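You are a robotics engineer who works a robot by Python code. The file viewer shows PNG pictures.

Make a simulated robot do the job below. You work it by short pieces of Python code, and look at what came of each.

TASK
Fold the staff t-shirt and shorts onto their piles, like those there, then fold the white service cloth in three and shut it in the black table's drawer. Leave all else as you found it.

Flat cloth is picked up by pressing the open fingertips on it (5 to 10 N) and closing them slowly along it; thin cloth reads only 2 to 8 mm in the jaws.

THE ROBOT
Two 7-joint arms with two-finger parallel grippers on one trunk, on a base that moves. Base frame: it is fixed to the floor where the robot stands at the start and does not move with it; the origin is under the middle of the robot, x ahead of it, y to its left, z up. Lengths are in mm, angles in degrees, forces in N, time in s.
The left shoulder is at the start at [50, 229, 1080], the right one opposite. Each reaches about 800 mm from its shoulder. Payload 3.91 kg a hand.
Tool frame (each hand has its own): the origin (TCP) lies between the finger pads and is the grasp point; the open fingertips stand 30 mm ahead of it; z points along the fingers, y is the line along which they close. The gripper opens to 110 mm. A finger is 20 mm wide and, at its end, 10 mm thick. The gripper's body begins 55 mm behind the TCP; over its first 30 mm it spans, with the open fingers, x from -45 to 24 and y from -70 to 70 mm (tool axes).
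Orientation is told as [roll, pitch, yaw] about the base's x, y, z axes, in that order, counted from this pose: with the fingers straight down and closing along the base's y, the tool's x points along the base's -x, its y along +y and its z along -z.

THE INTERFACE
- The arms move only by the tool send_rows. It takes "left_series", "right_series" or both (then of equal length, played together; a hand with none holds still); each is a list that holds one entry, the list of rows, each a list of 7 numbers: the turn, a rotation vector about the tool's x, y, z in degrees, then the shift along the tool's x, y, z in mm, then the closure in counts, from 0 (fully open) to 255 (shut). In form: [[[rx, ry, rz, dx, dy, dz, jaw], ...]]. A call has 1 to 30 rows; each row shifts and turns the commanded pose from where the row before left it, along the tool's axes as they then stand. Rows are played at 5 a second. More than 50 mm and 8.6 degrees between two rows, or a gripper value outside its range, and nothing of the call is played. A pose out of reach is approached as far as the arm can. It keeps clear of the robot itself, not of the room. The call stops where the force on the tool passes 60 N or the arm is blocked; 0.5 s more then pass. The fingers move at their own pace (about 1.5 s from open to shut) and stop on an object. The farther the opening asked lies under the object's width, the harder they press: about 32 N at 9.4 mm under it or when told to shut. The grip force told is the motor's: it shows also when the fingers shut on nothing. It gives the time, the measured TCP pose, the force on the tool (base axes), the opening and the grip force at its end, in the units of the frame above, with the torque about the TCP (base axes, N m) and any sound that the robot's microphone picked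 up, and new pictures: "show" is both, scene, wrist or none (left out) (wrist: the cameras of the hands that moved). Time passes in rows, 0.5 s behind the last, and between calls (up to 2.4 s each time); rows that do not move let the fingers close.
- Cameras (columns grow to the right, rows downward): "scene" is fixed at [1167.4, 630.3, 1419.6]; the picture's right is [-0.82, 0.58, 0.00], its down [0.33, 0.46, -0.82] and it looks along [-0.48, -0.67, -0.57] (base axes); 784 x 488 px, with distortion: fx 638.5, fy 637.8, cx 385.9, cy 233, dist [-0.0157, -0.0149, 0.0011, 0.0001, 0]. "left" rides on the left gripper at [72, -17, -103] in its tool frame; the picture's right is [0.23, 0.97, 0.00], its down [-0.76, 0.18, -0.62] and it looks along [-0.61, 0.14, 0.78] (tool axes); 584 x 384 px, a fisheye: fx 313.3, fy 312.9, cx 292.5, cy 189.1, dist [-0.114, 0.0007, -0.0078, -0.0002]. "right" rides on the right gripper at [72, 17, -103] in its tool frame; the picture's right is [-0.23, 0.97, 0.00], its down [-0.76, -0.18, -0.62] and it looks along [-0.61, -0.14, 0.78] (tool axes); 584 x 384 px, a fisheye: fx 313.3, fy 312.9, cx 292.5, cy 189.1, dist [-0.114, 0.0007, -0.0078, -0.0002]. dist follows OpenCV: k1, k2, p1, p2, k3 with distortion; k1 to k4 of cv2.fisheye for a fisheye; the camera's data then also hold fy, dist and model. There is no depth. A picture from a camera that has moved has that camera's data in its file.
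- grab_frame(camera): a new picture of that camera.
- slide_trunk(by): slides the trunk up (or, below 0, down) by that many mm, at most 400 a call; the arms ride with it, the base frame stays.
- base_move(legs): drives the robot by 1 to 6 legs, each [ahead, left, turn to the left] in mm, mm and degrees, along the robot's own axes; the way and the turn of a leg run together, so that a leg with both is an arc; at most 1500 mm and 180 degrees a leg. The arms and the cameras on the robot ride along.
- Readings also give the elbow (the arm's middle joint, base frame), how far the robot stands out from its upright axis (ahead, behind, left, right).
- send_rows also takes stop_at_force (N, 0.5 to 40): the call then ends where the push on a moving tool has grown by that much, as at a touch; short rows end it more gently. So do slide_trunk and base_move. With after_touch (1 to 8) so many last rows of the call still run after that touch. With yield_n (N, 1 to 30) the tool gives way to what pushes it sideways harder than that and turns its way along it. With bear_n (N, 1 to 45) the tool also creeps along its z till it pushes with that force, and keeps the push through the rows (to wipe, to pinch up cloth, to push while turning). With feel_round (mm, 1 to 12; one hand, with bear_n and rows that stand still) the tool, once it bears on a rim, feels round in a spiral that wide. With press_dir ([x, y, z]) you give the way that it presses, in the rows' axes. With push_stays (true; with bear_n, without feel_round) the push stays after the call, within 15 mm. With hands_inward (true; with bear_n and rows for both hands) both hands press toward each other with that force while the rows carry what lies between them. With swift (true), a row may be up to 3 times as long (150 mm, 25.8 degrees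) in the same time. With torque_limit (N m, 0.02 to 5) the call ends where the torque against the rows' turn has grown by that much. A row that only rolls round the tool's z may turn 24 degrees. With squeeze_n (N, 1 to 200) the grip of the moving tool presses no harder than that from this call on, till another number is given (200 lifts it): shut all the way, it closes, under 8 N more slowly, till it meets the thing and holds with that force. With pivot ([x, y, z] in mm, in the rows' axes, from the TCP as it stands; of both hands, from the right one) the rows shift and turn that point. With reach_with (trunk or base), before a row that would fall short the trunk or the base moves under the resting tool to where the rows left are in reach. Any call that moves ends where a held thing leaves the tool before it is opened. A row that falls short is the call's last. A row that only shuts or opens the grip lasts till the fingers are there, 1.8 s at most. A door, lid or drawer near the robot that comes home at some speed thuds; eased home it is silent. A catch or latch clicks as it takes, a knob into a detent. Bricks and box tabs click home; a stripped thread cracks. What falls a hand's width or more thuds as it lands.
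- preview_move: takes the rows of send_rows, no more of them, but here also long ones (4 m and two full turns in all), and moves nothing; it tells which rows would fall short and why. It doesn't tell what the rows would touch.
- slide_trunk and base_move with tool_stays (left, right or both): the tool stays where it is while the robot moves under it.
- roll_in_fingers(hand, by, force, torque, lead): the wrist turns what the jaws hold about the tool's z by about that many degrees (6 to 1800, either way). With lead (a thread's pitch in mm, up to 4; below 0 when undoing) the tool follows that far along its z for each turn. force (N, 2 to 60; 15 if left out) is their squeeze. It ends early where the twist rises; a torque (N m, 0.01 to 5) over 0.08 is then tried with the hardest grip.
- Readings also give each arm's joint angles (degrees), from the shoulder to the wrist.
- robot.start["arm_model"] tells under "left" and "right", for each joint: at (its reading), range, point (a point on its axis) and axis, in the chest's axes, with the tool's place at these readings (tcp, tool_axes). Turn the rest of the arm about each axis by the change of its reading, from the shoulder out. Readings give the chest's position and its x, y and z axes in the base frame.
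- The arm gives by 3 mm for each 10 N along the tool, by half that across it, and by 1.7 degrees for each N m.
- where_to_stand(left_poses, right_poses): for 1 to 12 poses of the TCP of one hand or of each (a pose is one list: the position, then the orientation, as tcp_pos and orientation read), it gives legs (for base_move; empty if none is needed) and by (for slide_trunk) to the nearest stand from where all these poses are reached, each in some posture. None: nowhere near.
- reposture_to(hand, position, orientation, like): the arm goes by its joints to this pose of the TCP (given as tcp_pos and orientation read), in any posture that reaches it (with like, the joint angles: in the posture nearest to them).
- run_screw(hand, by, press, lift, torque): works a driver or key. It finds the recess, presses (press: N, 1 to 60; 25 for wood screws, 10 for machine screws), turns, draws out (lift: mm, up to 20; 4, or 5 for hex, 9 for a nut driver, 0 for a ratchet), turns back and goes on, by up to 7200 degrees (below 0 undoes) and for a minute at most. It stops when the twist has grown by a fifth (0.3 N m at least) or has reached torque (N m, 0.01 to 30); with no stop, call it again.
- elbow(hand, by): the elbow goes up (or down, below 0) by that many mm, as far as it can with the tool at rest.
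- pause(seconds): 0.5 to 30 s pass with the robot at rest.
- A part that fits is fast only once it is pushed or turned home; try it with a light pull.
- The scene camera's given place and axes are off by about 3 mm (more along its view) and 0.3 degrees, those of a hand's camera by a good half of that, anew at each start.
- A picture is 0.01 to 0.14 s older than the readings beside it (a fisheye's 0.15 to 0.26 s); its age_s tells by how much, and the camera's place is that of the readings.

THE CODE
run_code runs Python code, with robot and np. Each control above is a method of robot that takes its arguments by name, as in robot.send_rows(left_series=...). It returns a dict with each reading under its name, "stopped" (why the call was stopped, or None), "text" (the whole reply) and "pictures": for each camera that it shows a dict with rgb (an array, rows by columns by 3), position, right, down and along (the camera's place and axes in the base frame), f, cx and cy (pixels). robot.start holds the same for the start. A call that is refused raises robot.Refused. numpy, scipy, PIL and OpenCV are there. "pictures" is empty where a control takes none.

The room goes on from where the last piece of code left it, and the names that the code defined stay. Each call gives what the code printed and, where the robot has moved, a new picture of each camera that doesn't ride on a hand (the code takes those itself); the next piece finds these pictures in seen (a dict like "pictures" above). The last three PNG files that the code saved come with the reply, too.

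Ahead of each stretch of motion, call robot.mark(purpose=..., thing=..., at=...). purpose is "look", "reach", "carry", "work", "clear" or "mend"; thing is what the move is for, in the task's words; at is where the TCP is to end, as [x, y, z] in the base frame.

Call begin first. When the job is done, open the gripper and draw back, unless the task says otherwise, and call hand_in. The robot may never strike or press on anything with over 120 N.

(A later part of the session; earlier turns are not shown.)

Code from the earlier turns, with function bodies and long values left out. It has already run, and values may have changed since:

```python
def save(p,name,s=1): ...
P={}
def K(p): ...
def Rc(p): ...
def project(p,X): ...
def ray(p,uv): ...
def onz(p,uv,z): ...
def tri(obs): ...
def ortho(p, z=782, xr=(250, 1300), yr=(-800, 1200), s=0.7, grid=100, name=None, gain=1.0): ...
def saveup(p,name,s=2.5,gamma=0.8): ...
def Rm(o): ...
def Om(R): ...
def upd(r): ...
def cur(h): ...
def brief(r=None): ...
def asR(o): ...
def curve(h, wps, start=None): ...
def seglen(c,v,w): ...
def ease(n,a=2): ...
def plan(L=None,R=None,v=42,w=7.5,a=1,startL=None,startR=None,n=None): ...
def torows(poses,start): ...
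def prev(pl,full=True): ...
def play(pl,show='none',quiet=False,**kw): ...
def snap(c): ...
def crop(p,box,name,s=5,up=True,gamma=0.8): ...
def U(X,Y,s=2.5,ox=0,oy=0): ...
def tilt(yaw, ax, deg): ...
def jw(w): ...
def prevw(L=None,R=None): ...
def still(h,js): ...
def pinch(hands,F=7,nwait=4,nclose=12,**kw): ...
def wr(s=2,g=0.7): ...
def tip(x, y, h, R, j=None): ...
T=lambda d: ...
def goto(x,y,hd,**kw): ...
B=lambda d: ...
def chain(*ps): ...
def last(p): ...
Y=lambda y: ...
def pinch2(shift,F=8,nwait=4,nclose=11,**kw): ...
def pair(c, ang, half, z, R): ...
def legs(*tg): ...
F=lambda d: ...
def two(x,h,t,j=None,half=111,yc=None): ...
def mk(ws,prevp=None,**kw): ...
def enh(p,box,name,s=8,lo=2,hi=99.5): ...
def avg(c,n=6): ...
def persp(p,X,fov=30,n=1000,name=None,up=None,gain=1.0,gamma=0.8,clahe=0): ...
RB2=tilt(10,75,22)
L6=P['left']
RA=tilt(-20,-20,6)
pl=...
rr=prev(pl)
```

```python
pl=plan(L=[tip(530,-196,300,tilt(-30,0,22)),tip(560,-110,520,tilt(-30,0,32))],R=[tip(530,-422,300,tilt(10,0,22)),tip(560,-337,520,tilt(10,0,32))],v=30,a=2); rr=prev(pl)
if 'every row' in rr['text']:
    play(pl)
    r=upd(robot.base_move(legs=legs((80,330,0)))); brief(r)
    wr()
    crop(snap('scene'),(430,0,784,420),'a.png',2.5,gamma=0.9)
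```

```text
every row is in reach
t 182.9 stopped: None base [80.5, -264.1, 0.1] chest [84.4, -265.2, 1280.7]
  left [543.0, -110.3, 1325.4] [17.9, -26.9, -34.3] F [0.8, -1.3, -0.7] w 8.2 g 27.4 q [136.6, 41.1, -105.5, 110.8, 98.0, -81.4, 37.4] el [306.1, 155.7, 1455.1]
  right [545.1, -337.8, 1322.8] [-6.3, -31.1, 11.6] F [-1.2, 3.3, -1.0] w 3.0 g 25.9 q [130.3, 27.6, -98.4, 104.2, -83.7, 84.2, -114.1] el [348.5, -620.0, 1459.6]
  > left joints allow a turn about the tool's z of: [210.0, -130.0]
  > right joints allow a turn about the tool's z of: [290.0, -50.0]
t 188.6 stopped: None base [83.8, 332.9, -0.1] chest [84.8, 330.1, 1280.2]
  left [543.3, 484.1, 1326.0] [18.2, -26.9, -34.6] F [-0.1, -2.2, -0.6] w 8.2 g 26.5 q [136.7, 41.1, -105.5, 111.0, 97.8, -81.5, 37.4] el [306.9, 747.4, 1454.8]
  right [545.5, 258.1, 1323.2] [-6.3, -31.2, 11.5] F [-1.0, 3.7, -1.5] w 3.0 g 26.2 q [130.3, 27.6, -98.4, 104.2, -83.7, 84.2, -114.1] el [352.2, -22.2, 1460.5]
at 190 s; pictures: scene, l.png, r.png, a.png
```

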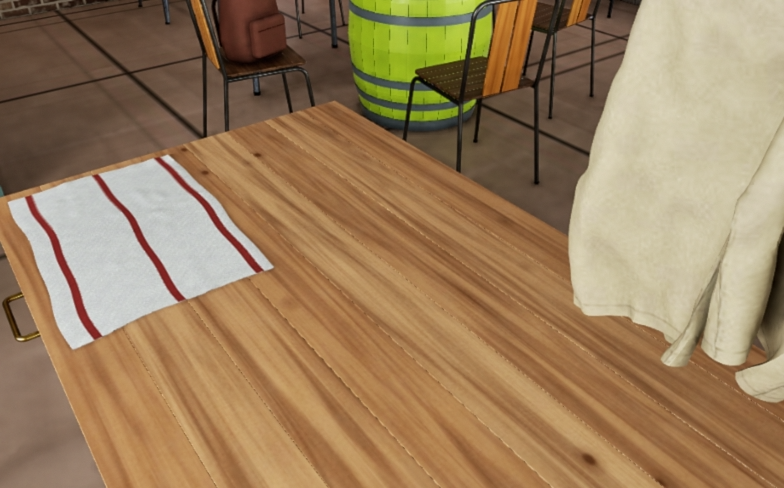

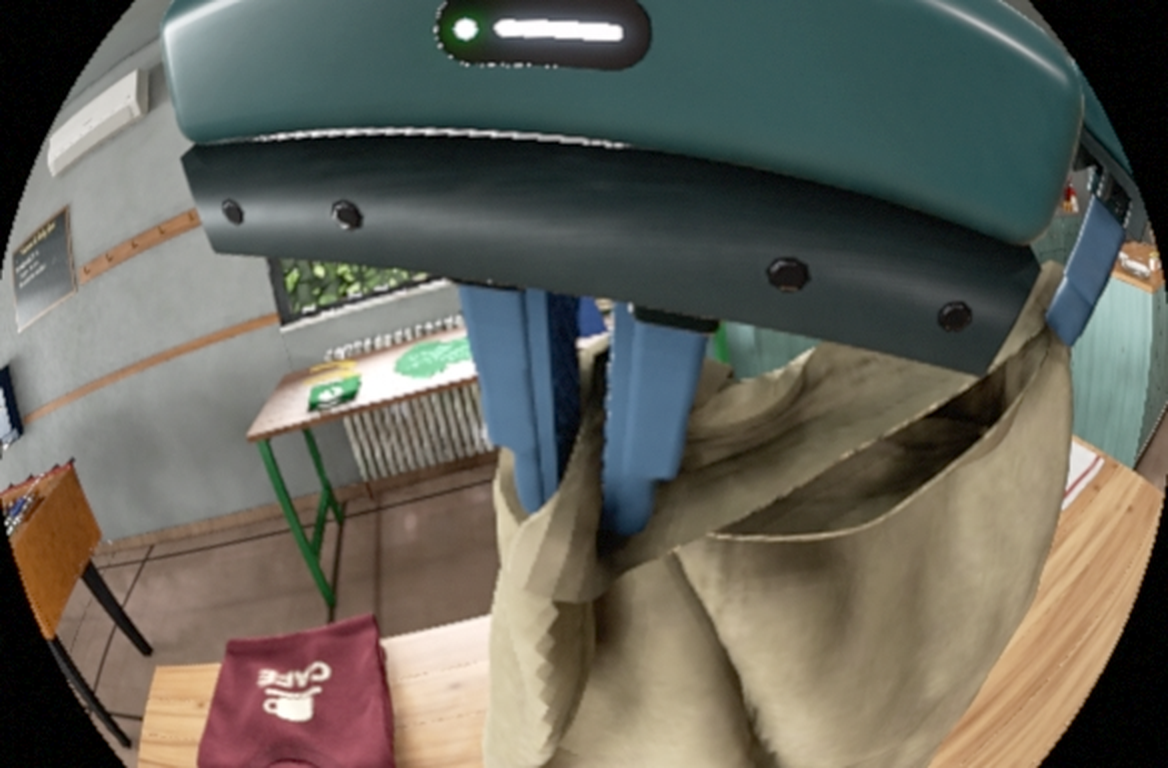

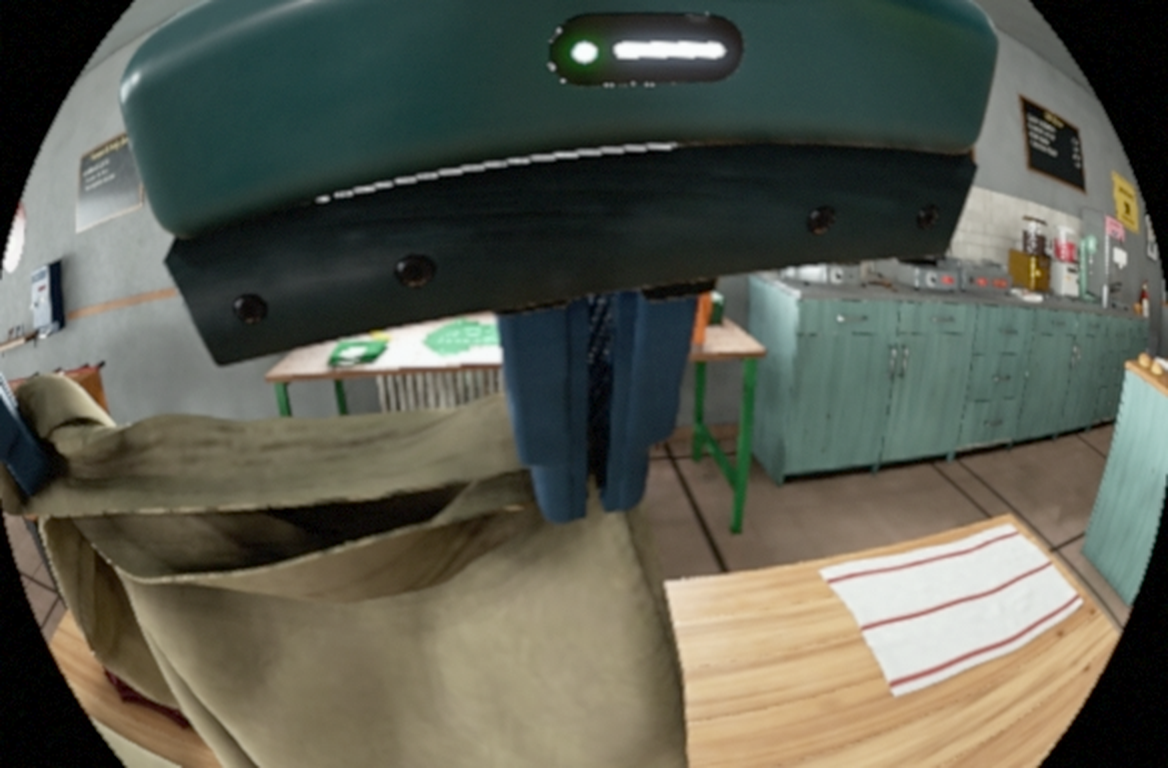

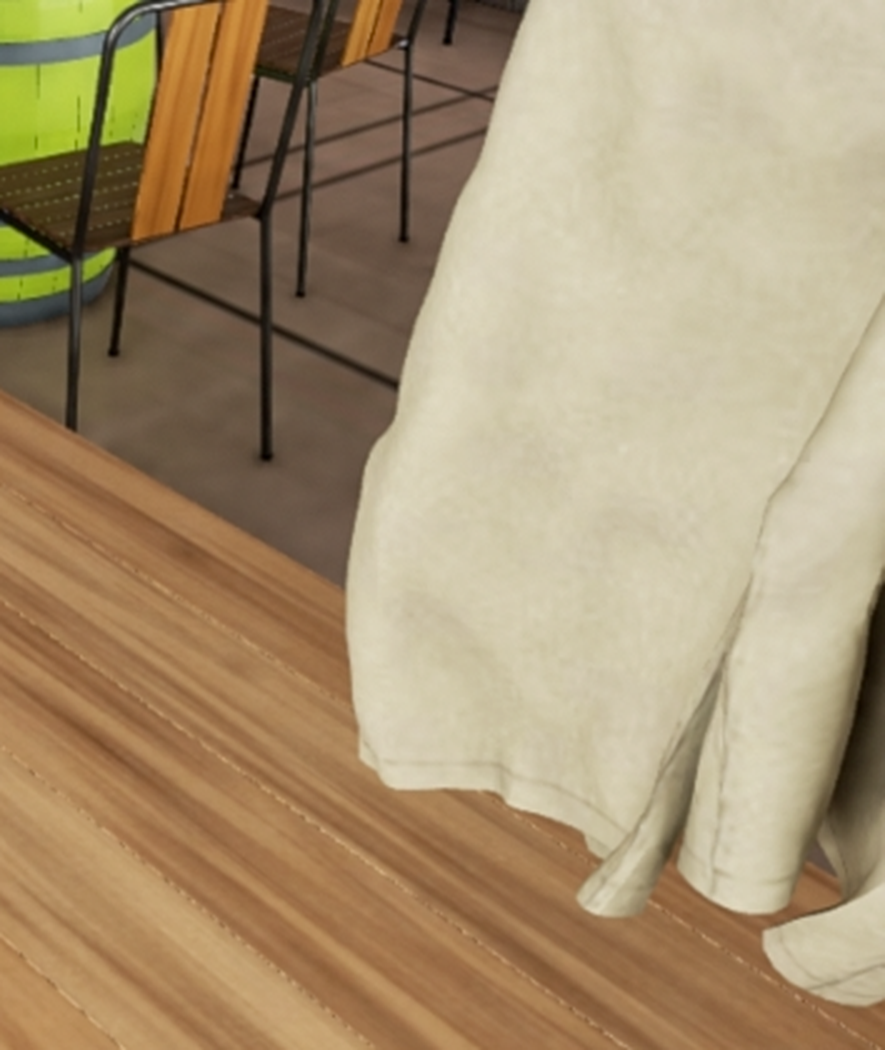

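```python
robot.mark(purpose="mend",thing="staff shorts",at=[470,260,830])
r=upd(robot.base_move(legs=legs((120,200,0)))); brief(r)
def sh(x,h,t,yl=262,yr=37,jl=None,jr=None,al=-30,ar=10): return tip(x,yl,h,tilt(al,0,t),jl),tip(x,yr,h,tilt(ar,0,t),jr)
p0=mk([sh(740,530,40,300,75),sh(860,515,46)],v=30,a=2)
p1=mk([sh(850,470,45),sh(700,300,36),sh(560,130,22),sh(470,22,10)],p0,v=26,a=2)
pl=chain(p0,p1); rr=prev(pl)
```

```text
t 192.4 stopped: None base [117.5, 199.8, 0.4] chest [119.8, 197.3, 1280.6]
  left [578.7, 352.0, 1324.6] [18.2, -26.8, -34.5] F [0.4, -1.2, -1.4] w 8.2 g 26.8 q [136.6, 41.1, -105.6, 111.0, 97.8, -81.5, 37.5] el [344.6, 615.1, 1451.6]
  right [583.5, 127.1, 1322.4] [-6.3, -31.2, 11.5] F [-0.1, 3.2, -0.4] w 3.0 g 26.3 q [130.3, 27.4, -98.4, 104.2, -83.8, 84.3, -113.9] el [391.9, -155.7, 1462.6]
every row is in reach
at 193 s; pictures: scene
```

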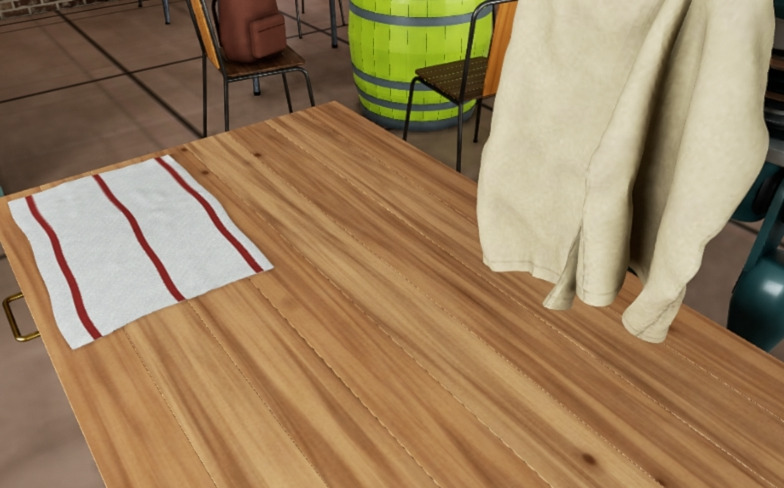

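```python
sc=seen['scene']
for uv in((660,343),(600,305),(490,268),(768,150)):
    for x in(560,600,640):
        d=ray(sc,uv); t=(x-sc['position'][0])/d[0]; print(sc['position']+t*d,end=' ')
    print()
p0=mk([sh(740,550,42,300,75),sh(850,540,48)],v=30,a=2)
p1=mk([sh(845,480,45),sh(700,300,36),sh(560,130,22),sh(470,22,10)],p0,v=26,a=2)
pl=chain(p0,p1); rr=prev(pl)
if 'every row' in rr['text']:
    play(pl); wr()
    ortho(snap('scene'),z=790,xr=(350,1050),yr=(-200,550),s=1.5,grid=50,name='o.png')
```

```text
[560.  360.9 859.8] [600.  378.6 896.7] [640.  396.4 933.5] 
[560.  268.7 856.5] [600.  292.5 893.6] [640.  316.3 930.7] 
[560.   63.8 789.5] [600.  101.1 831. ] [640.  138.4 872.5] 
[ 560.   400.3 1143.6] [ 600.   415.5 1161.7] [ 640.   430.6 1179.9] 
every row is in reach
t 203.5 stopped: None base [117.6, 199.6, 0.4] chest [119.7, 197.4, 1280.9]
  left [466.2, 261.8, 830.8] [5.4, -8.9, -30.5] F [0.4, -1.2, 0.2] w 8.4 g 26.5 q [74.5, 18.0, -125.4, 104.0, 49.8, -59.5, 75.6] el [455.1, 505.6, 1187.6]
  right [463.3, 37.7, 830.9] [-1.7, -10.2, 10.0] F [0.2, 0.7, 0.2] w 3.0 g 25.9 q [75.1, 36.2, -127.5, 111.8, -136.5, 55.3, -91.6] el [418.1, -201.1, 1202.2]
  > left joints allow a turn about the tool's z of: [260.0, -160.0]
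  > right joints allow a turn about the tool's z of: [320.0, -90.0]
at 204 s; pictures: scene, l.png, r.png, o.png
```

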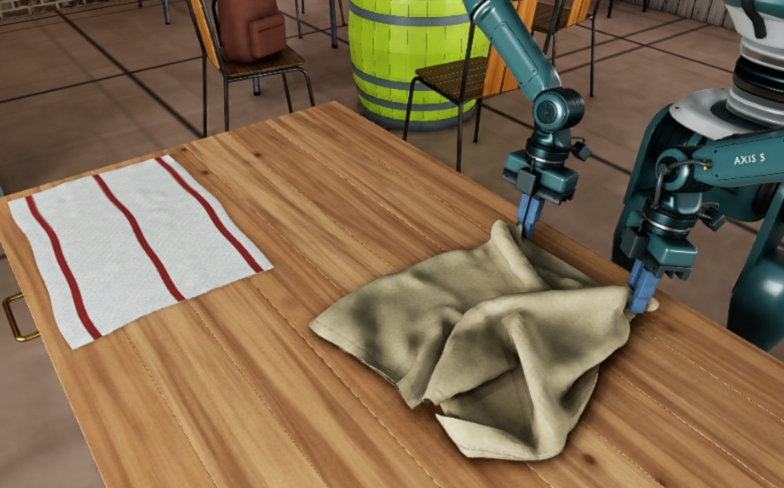

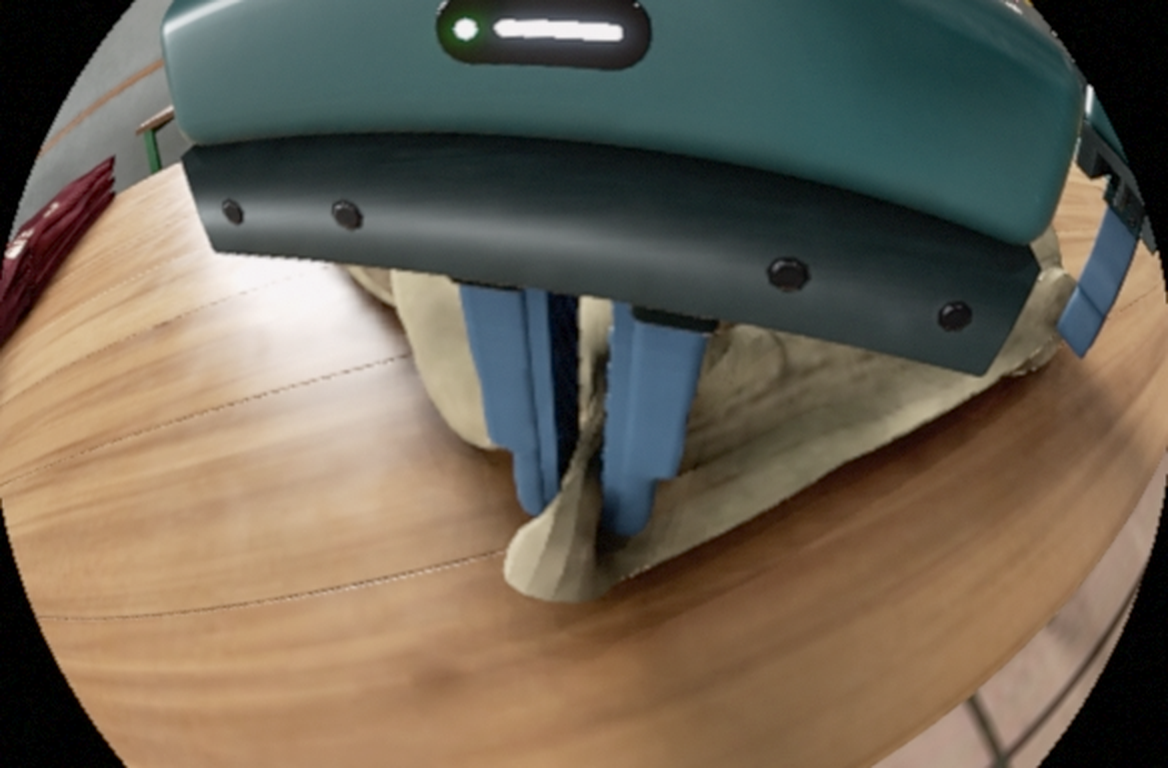

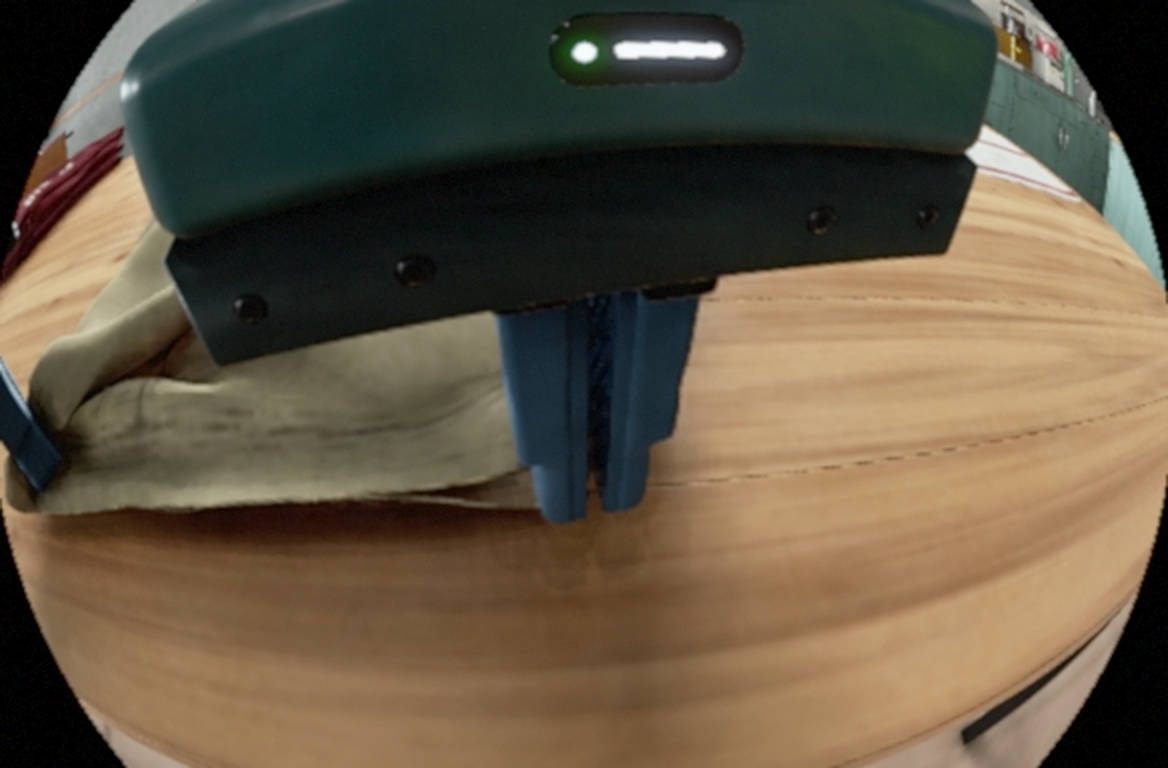

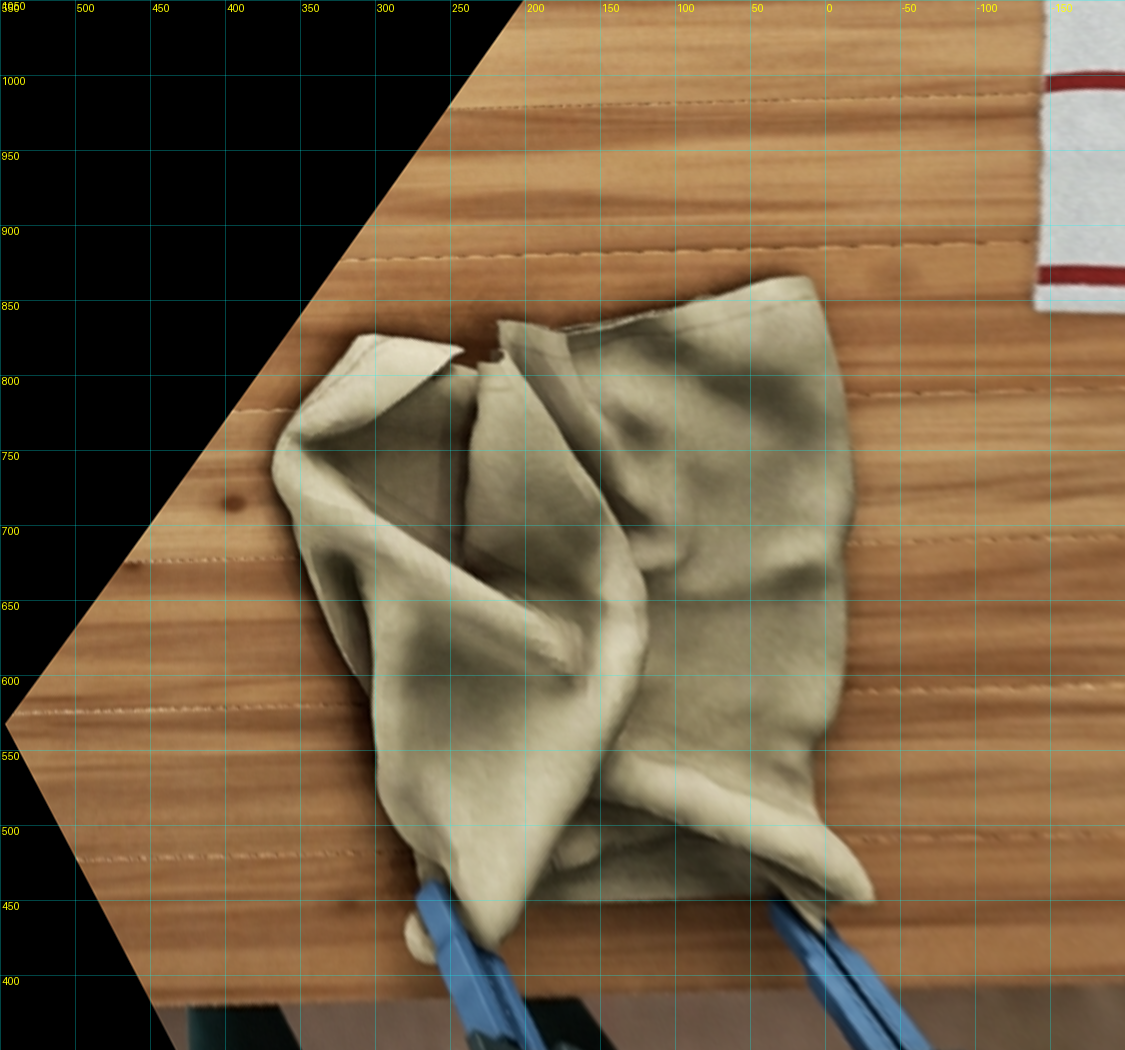

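```python
p0=plan(L=[tip(470,262,20,tilt(-30,0,10),jw(45))],a=0,n=3)
p1=plan(L=[tip(462,266,70,tilt(-25,0,10),jw(55)),tip(455,275,140,tilt(-15,0,8),jw(70))],v=28,**last(p0))
pl=chain(p0,p1); rr=prev(pl)
if 'every row' in rr['text']:
    play(pl); L8=avg('left',4); snap('right'); saveup(L8,'l.png',2.5,0.8); saveup(P['right'],'r.png',2,0.8)
    crop(snap('scene'),(440,180,700,470),'a.png',4,gamma=0.9)
```

```text
every row is in reach
t 206.1 stopped: None base [117.6, 199.6, 0.4] chest [119.7, 197.4, 1280.1]
  left [451.9, 277.5, 950.2] [1.9, -7.8, -15.1] F [0.6, 0.4, -0.5] w 69.9 g 0.0 q [86.6, 27.4, -116.3, 122.6, 63.0, -70.0, 87.6] el [454.9, 551.2, 1252.8]
  right [463.4, 37.9, 831.4] [-1.9, -10.1, 10.1] F [-0.2, 0.3, 0.8] w 3.0 g 26.1 q [75.3, 36.2, -127.4, 112.0, -136.4, 55.5, -91.6] el [418.1, -200.7, 1202.2]
  > left joints allow a turn about the tool's z of: [270.0, -120.0]
at 206 s; pictures: scene, l.png, r.png, a.png
```

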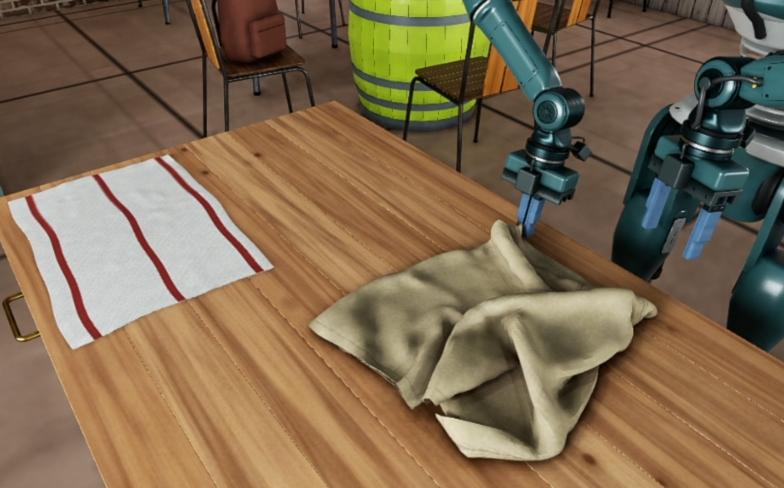

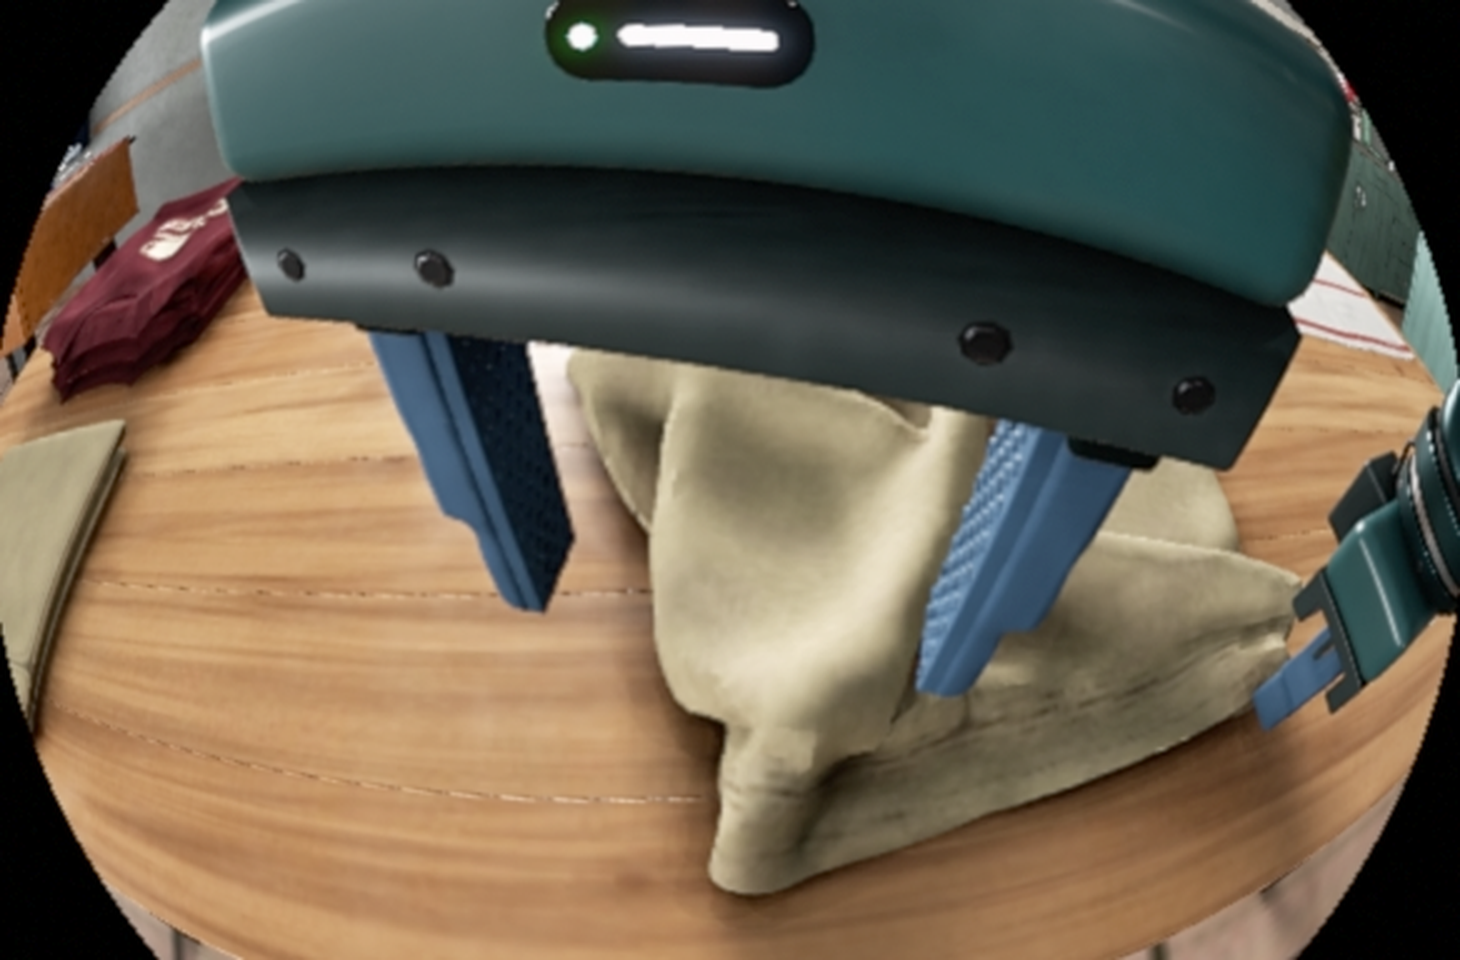

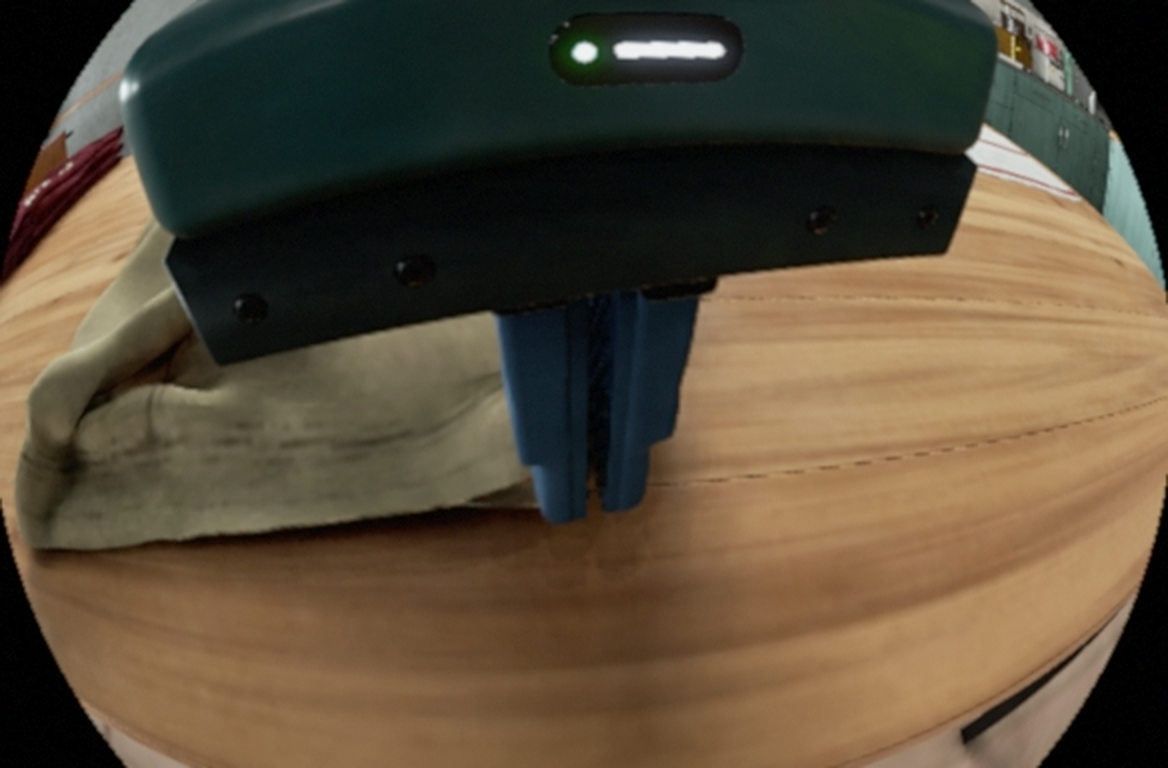

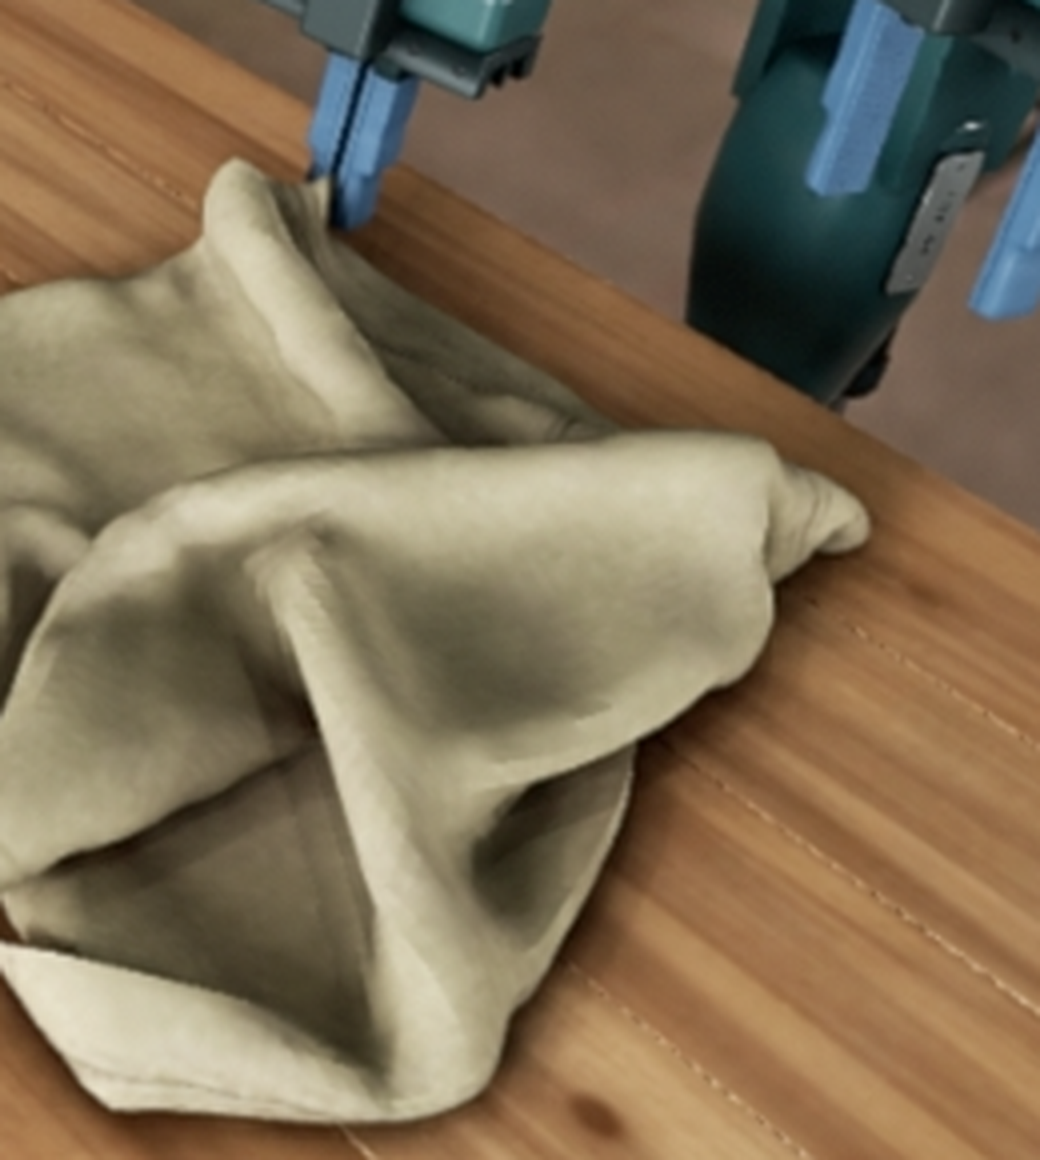

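```python
robot.mark(purpose="mend",thing="staff shorts",at=[540,130,1390])
pl=plan(R=[tip(490,60,200,tilt(10,10,20)),tip(560,130,590,tilt(10,20,42))],L=[tip(490,420,190,tilt(-50,-60,28),jw(70)),tip(550,450,230,tilt(-90,-90,55),jw(70))],v=32,a=2); rr=prev(pl)
if 'every row' in rr['text']:
    play(pl); robot.pause(seconds=1.0); wr(2.2,0.85)
    crop(snap('scene'),(430,0,784,420),'a.png',2.5,gamma=1.0)
```

```text
every row is in reach
t 210.6 stopped: None base [117.6, 199.6, 0.4] chest [119.3, 198.3, 1280.5]
  left [551.4, 472.4, 1027.1] [-0.4, -55.0, -89.5] F [-0.2, 0.1, 0.7] w 69.9 g 0.1 q [82.0, 70.7, -106.3, 91.6, 148.6, -59.0, -98.6] el [287.7, 713.0, 1258.1]
  right [544.0, 121.9, 1392.9] [8.7, -40.9, 6.7] F [0.1, 0.4, -3.3] w 3.0 g 26.1 q [132.6, 37.4, -87.2, 111.5, -82.9, 80.7, -111.1] el [359.8, -199.9, 1456.2]
  > left joints allow a turn about the tool's z of: [80.0, -280.0]
  > right joints allow a turn about the tool's z of: [290.0, -60.0]
at 213 s; pictures: scene, l.png, r.png, a.png
```

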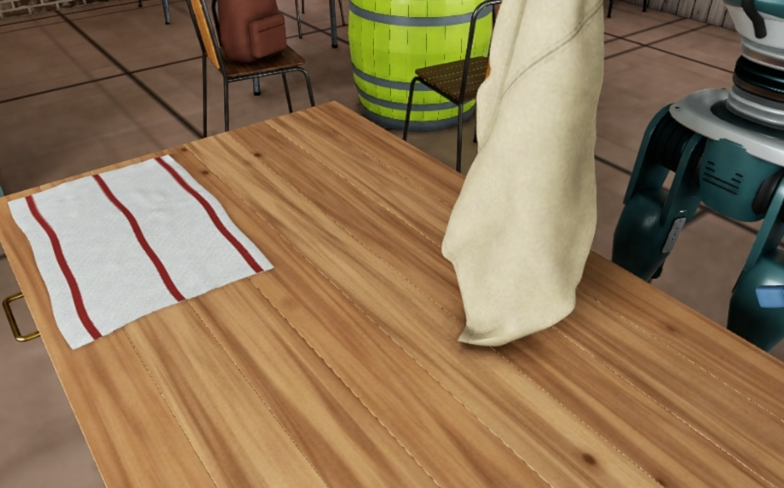

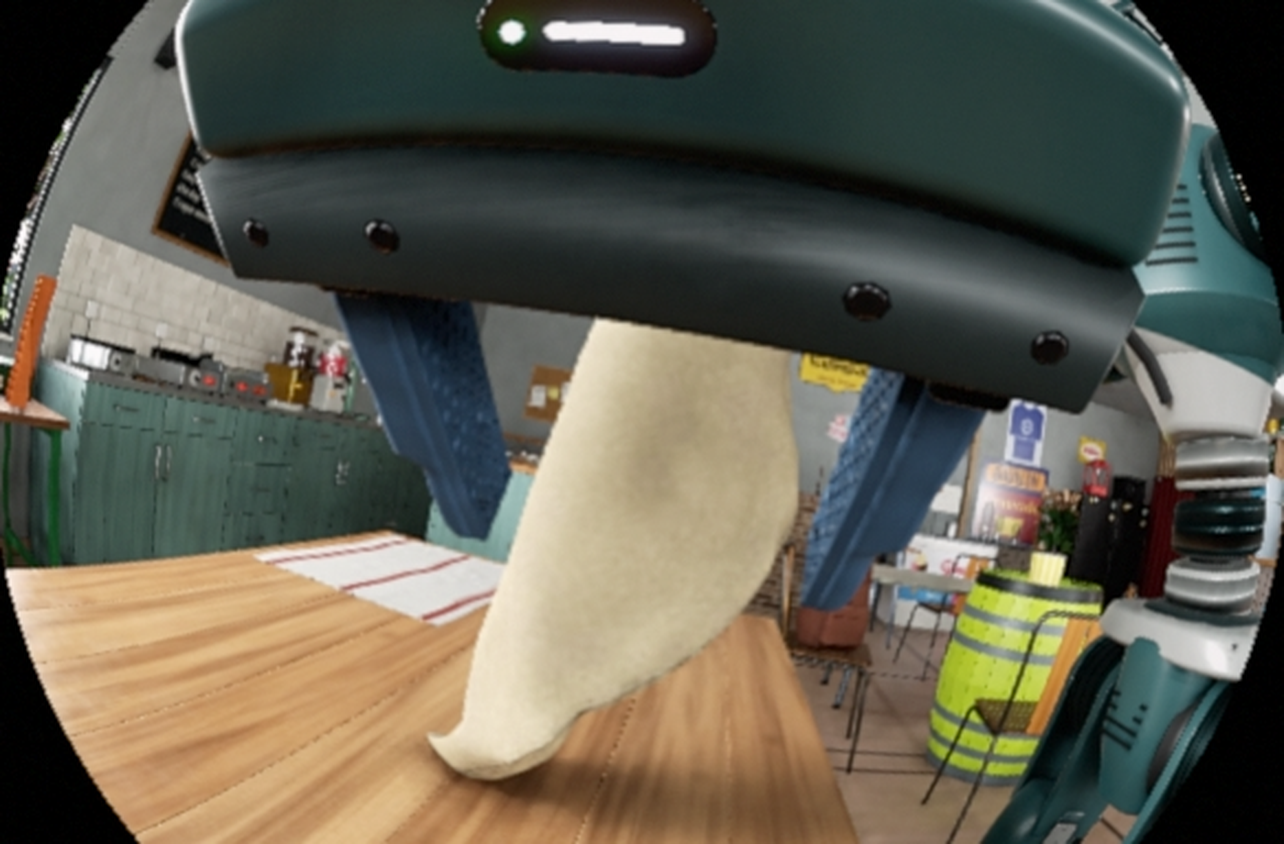

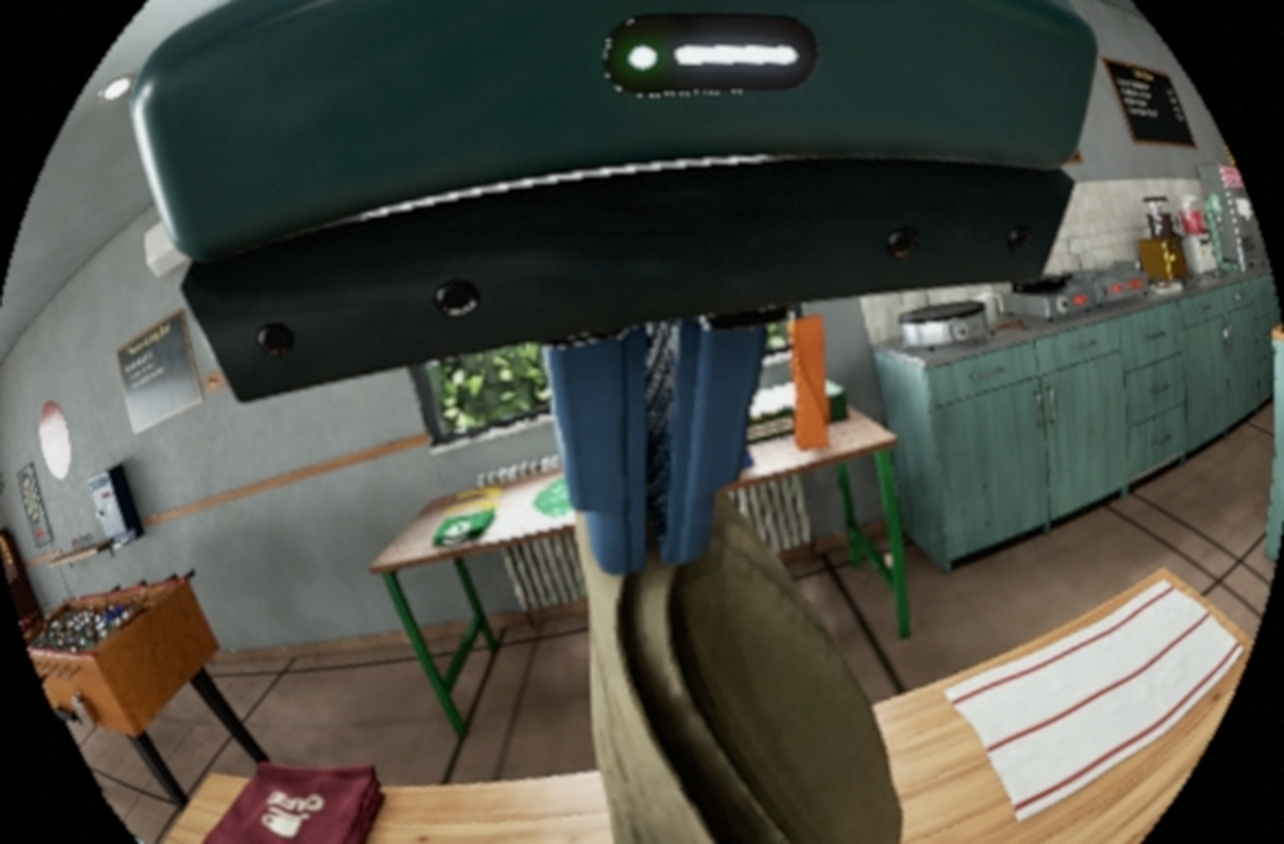

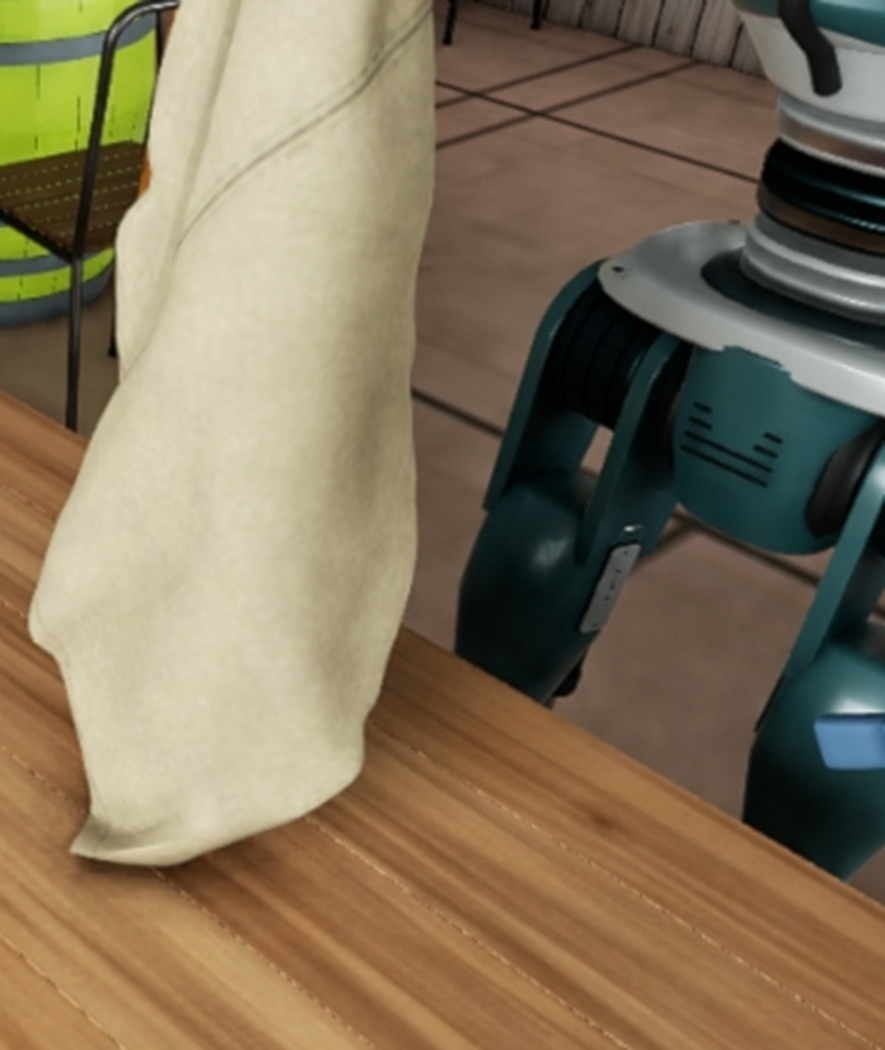

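```python
pl=plan(R=[tip(560,130,620,tilt(-105,20,38))],v=30,w=6,a=2); rr=prev(pl)
if 'every row' in rr['text']:
    play(pl); upd(robot.pause(seconds=1.0)); wr(2.2,0.85)
    crop(snap('scene'),(430,0,784,420),'a.png',2.5,gamma=1.0)
```

```text
every row is in reach
t 219.7 stopped: None base [117.6, 199.6, 0.4] chest [120.4, 198.4, 1279.6]
  left [551.4, 472.6, 1026.9] [-0.4, -55.0, -89.4] F [0.1, -0.7, -0.4] w 69.9 g 0.2 q [82.1, 70.8, -106.3, 91.7, 148.5, -59.0, -98.5] el [287.7, 713.0, 1258.1]
  right [543.2, 123.5, 1422.2] [32.8, 21.0, -98.8] F [1.1, -0.5, -2.7] w 3.0 g 26.2 q [139.1, 34.4, -91.1, 103.7, -74.4, 81.9, -1.5] el [344.0, -187.9, 1480.6]
  > right joints allow a turn about the tool's z of: [190.0, -170.0]
at 221 s; pictures: scene, l.png, r.png, a.png
```

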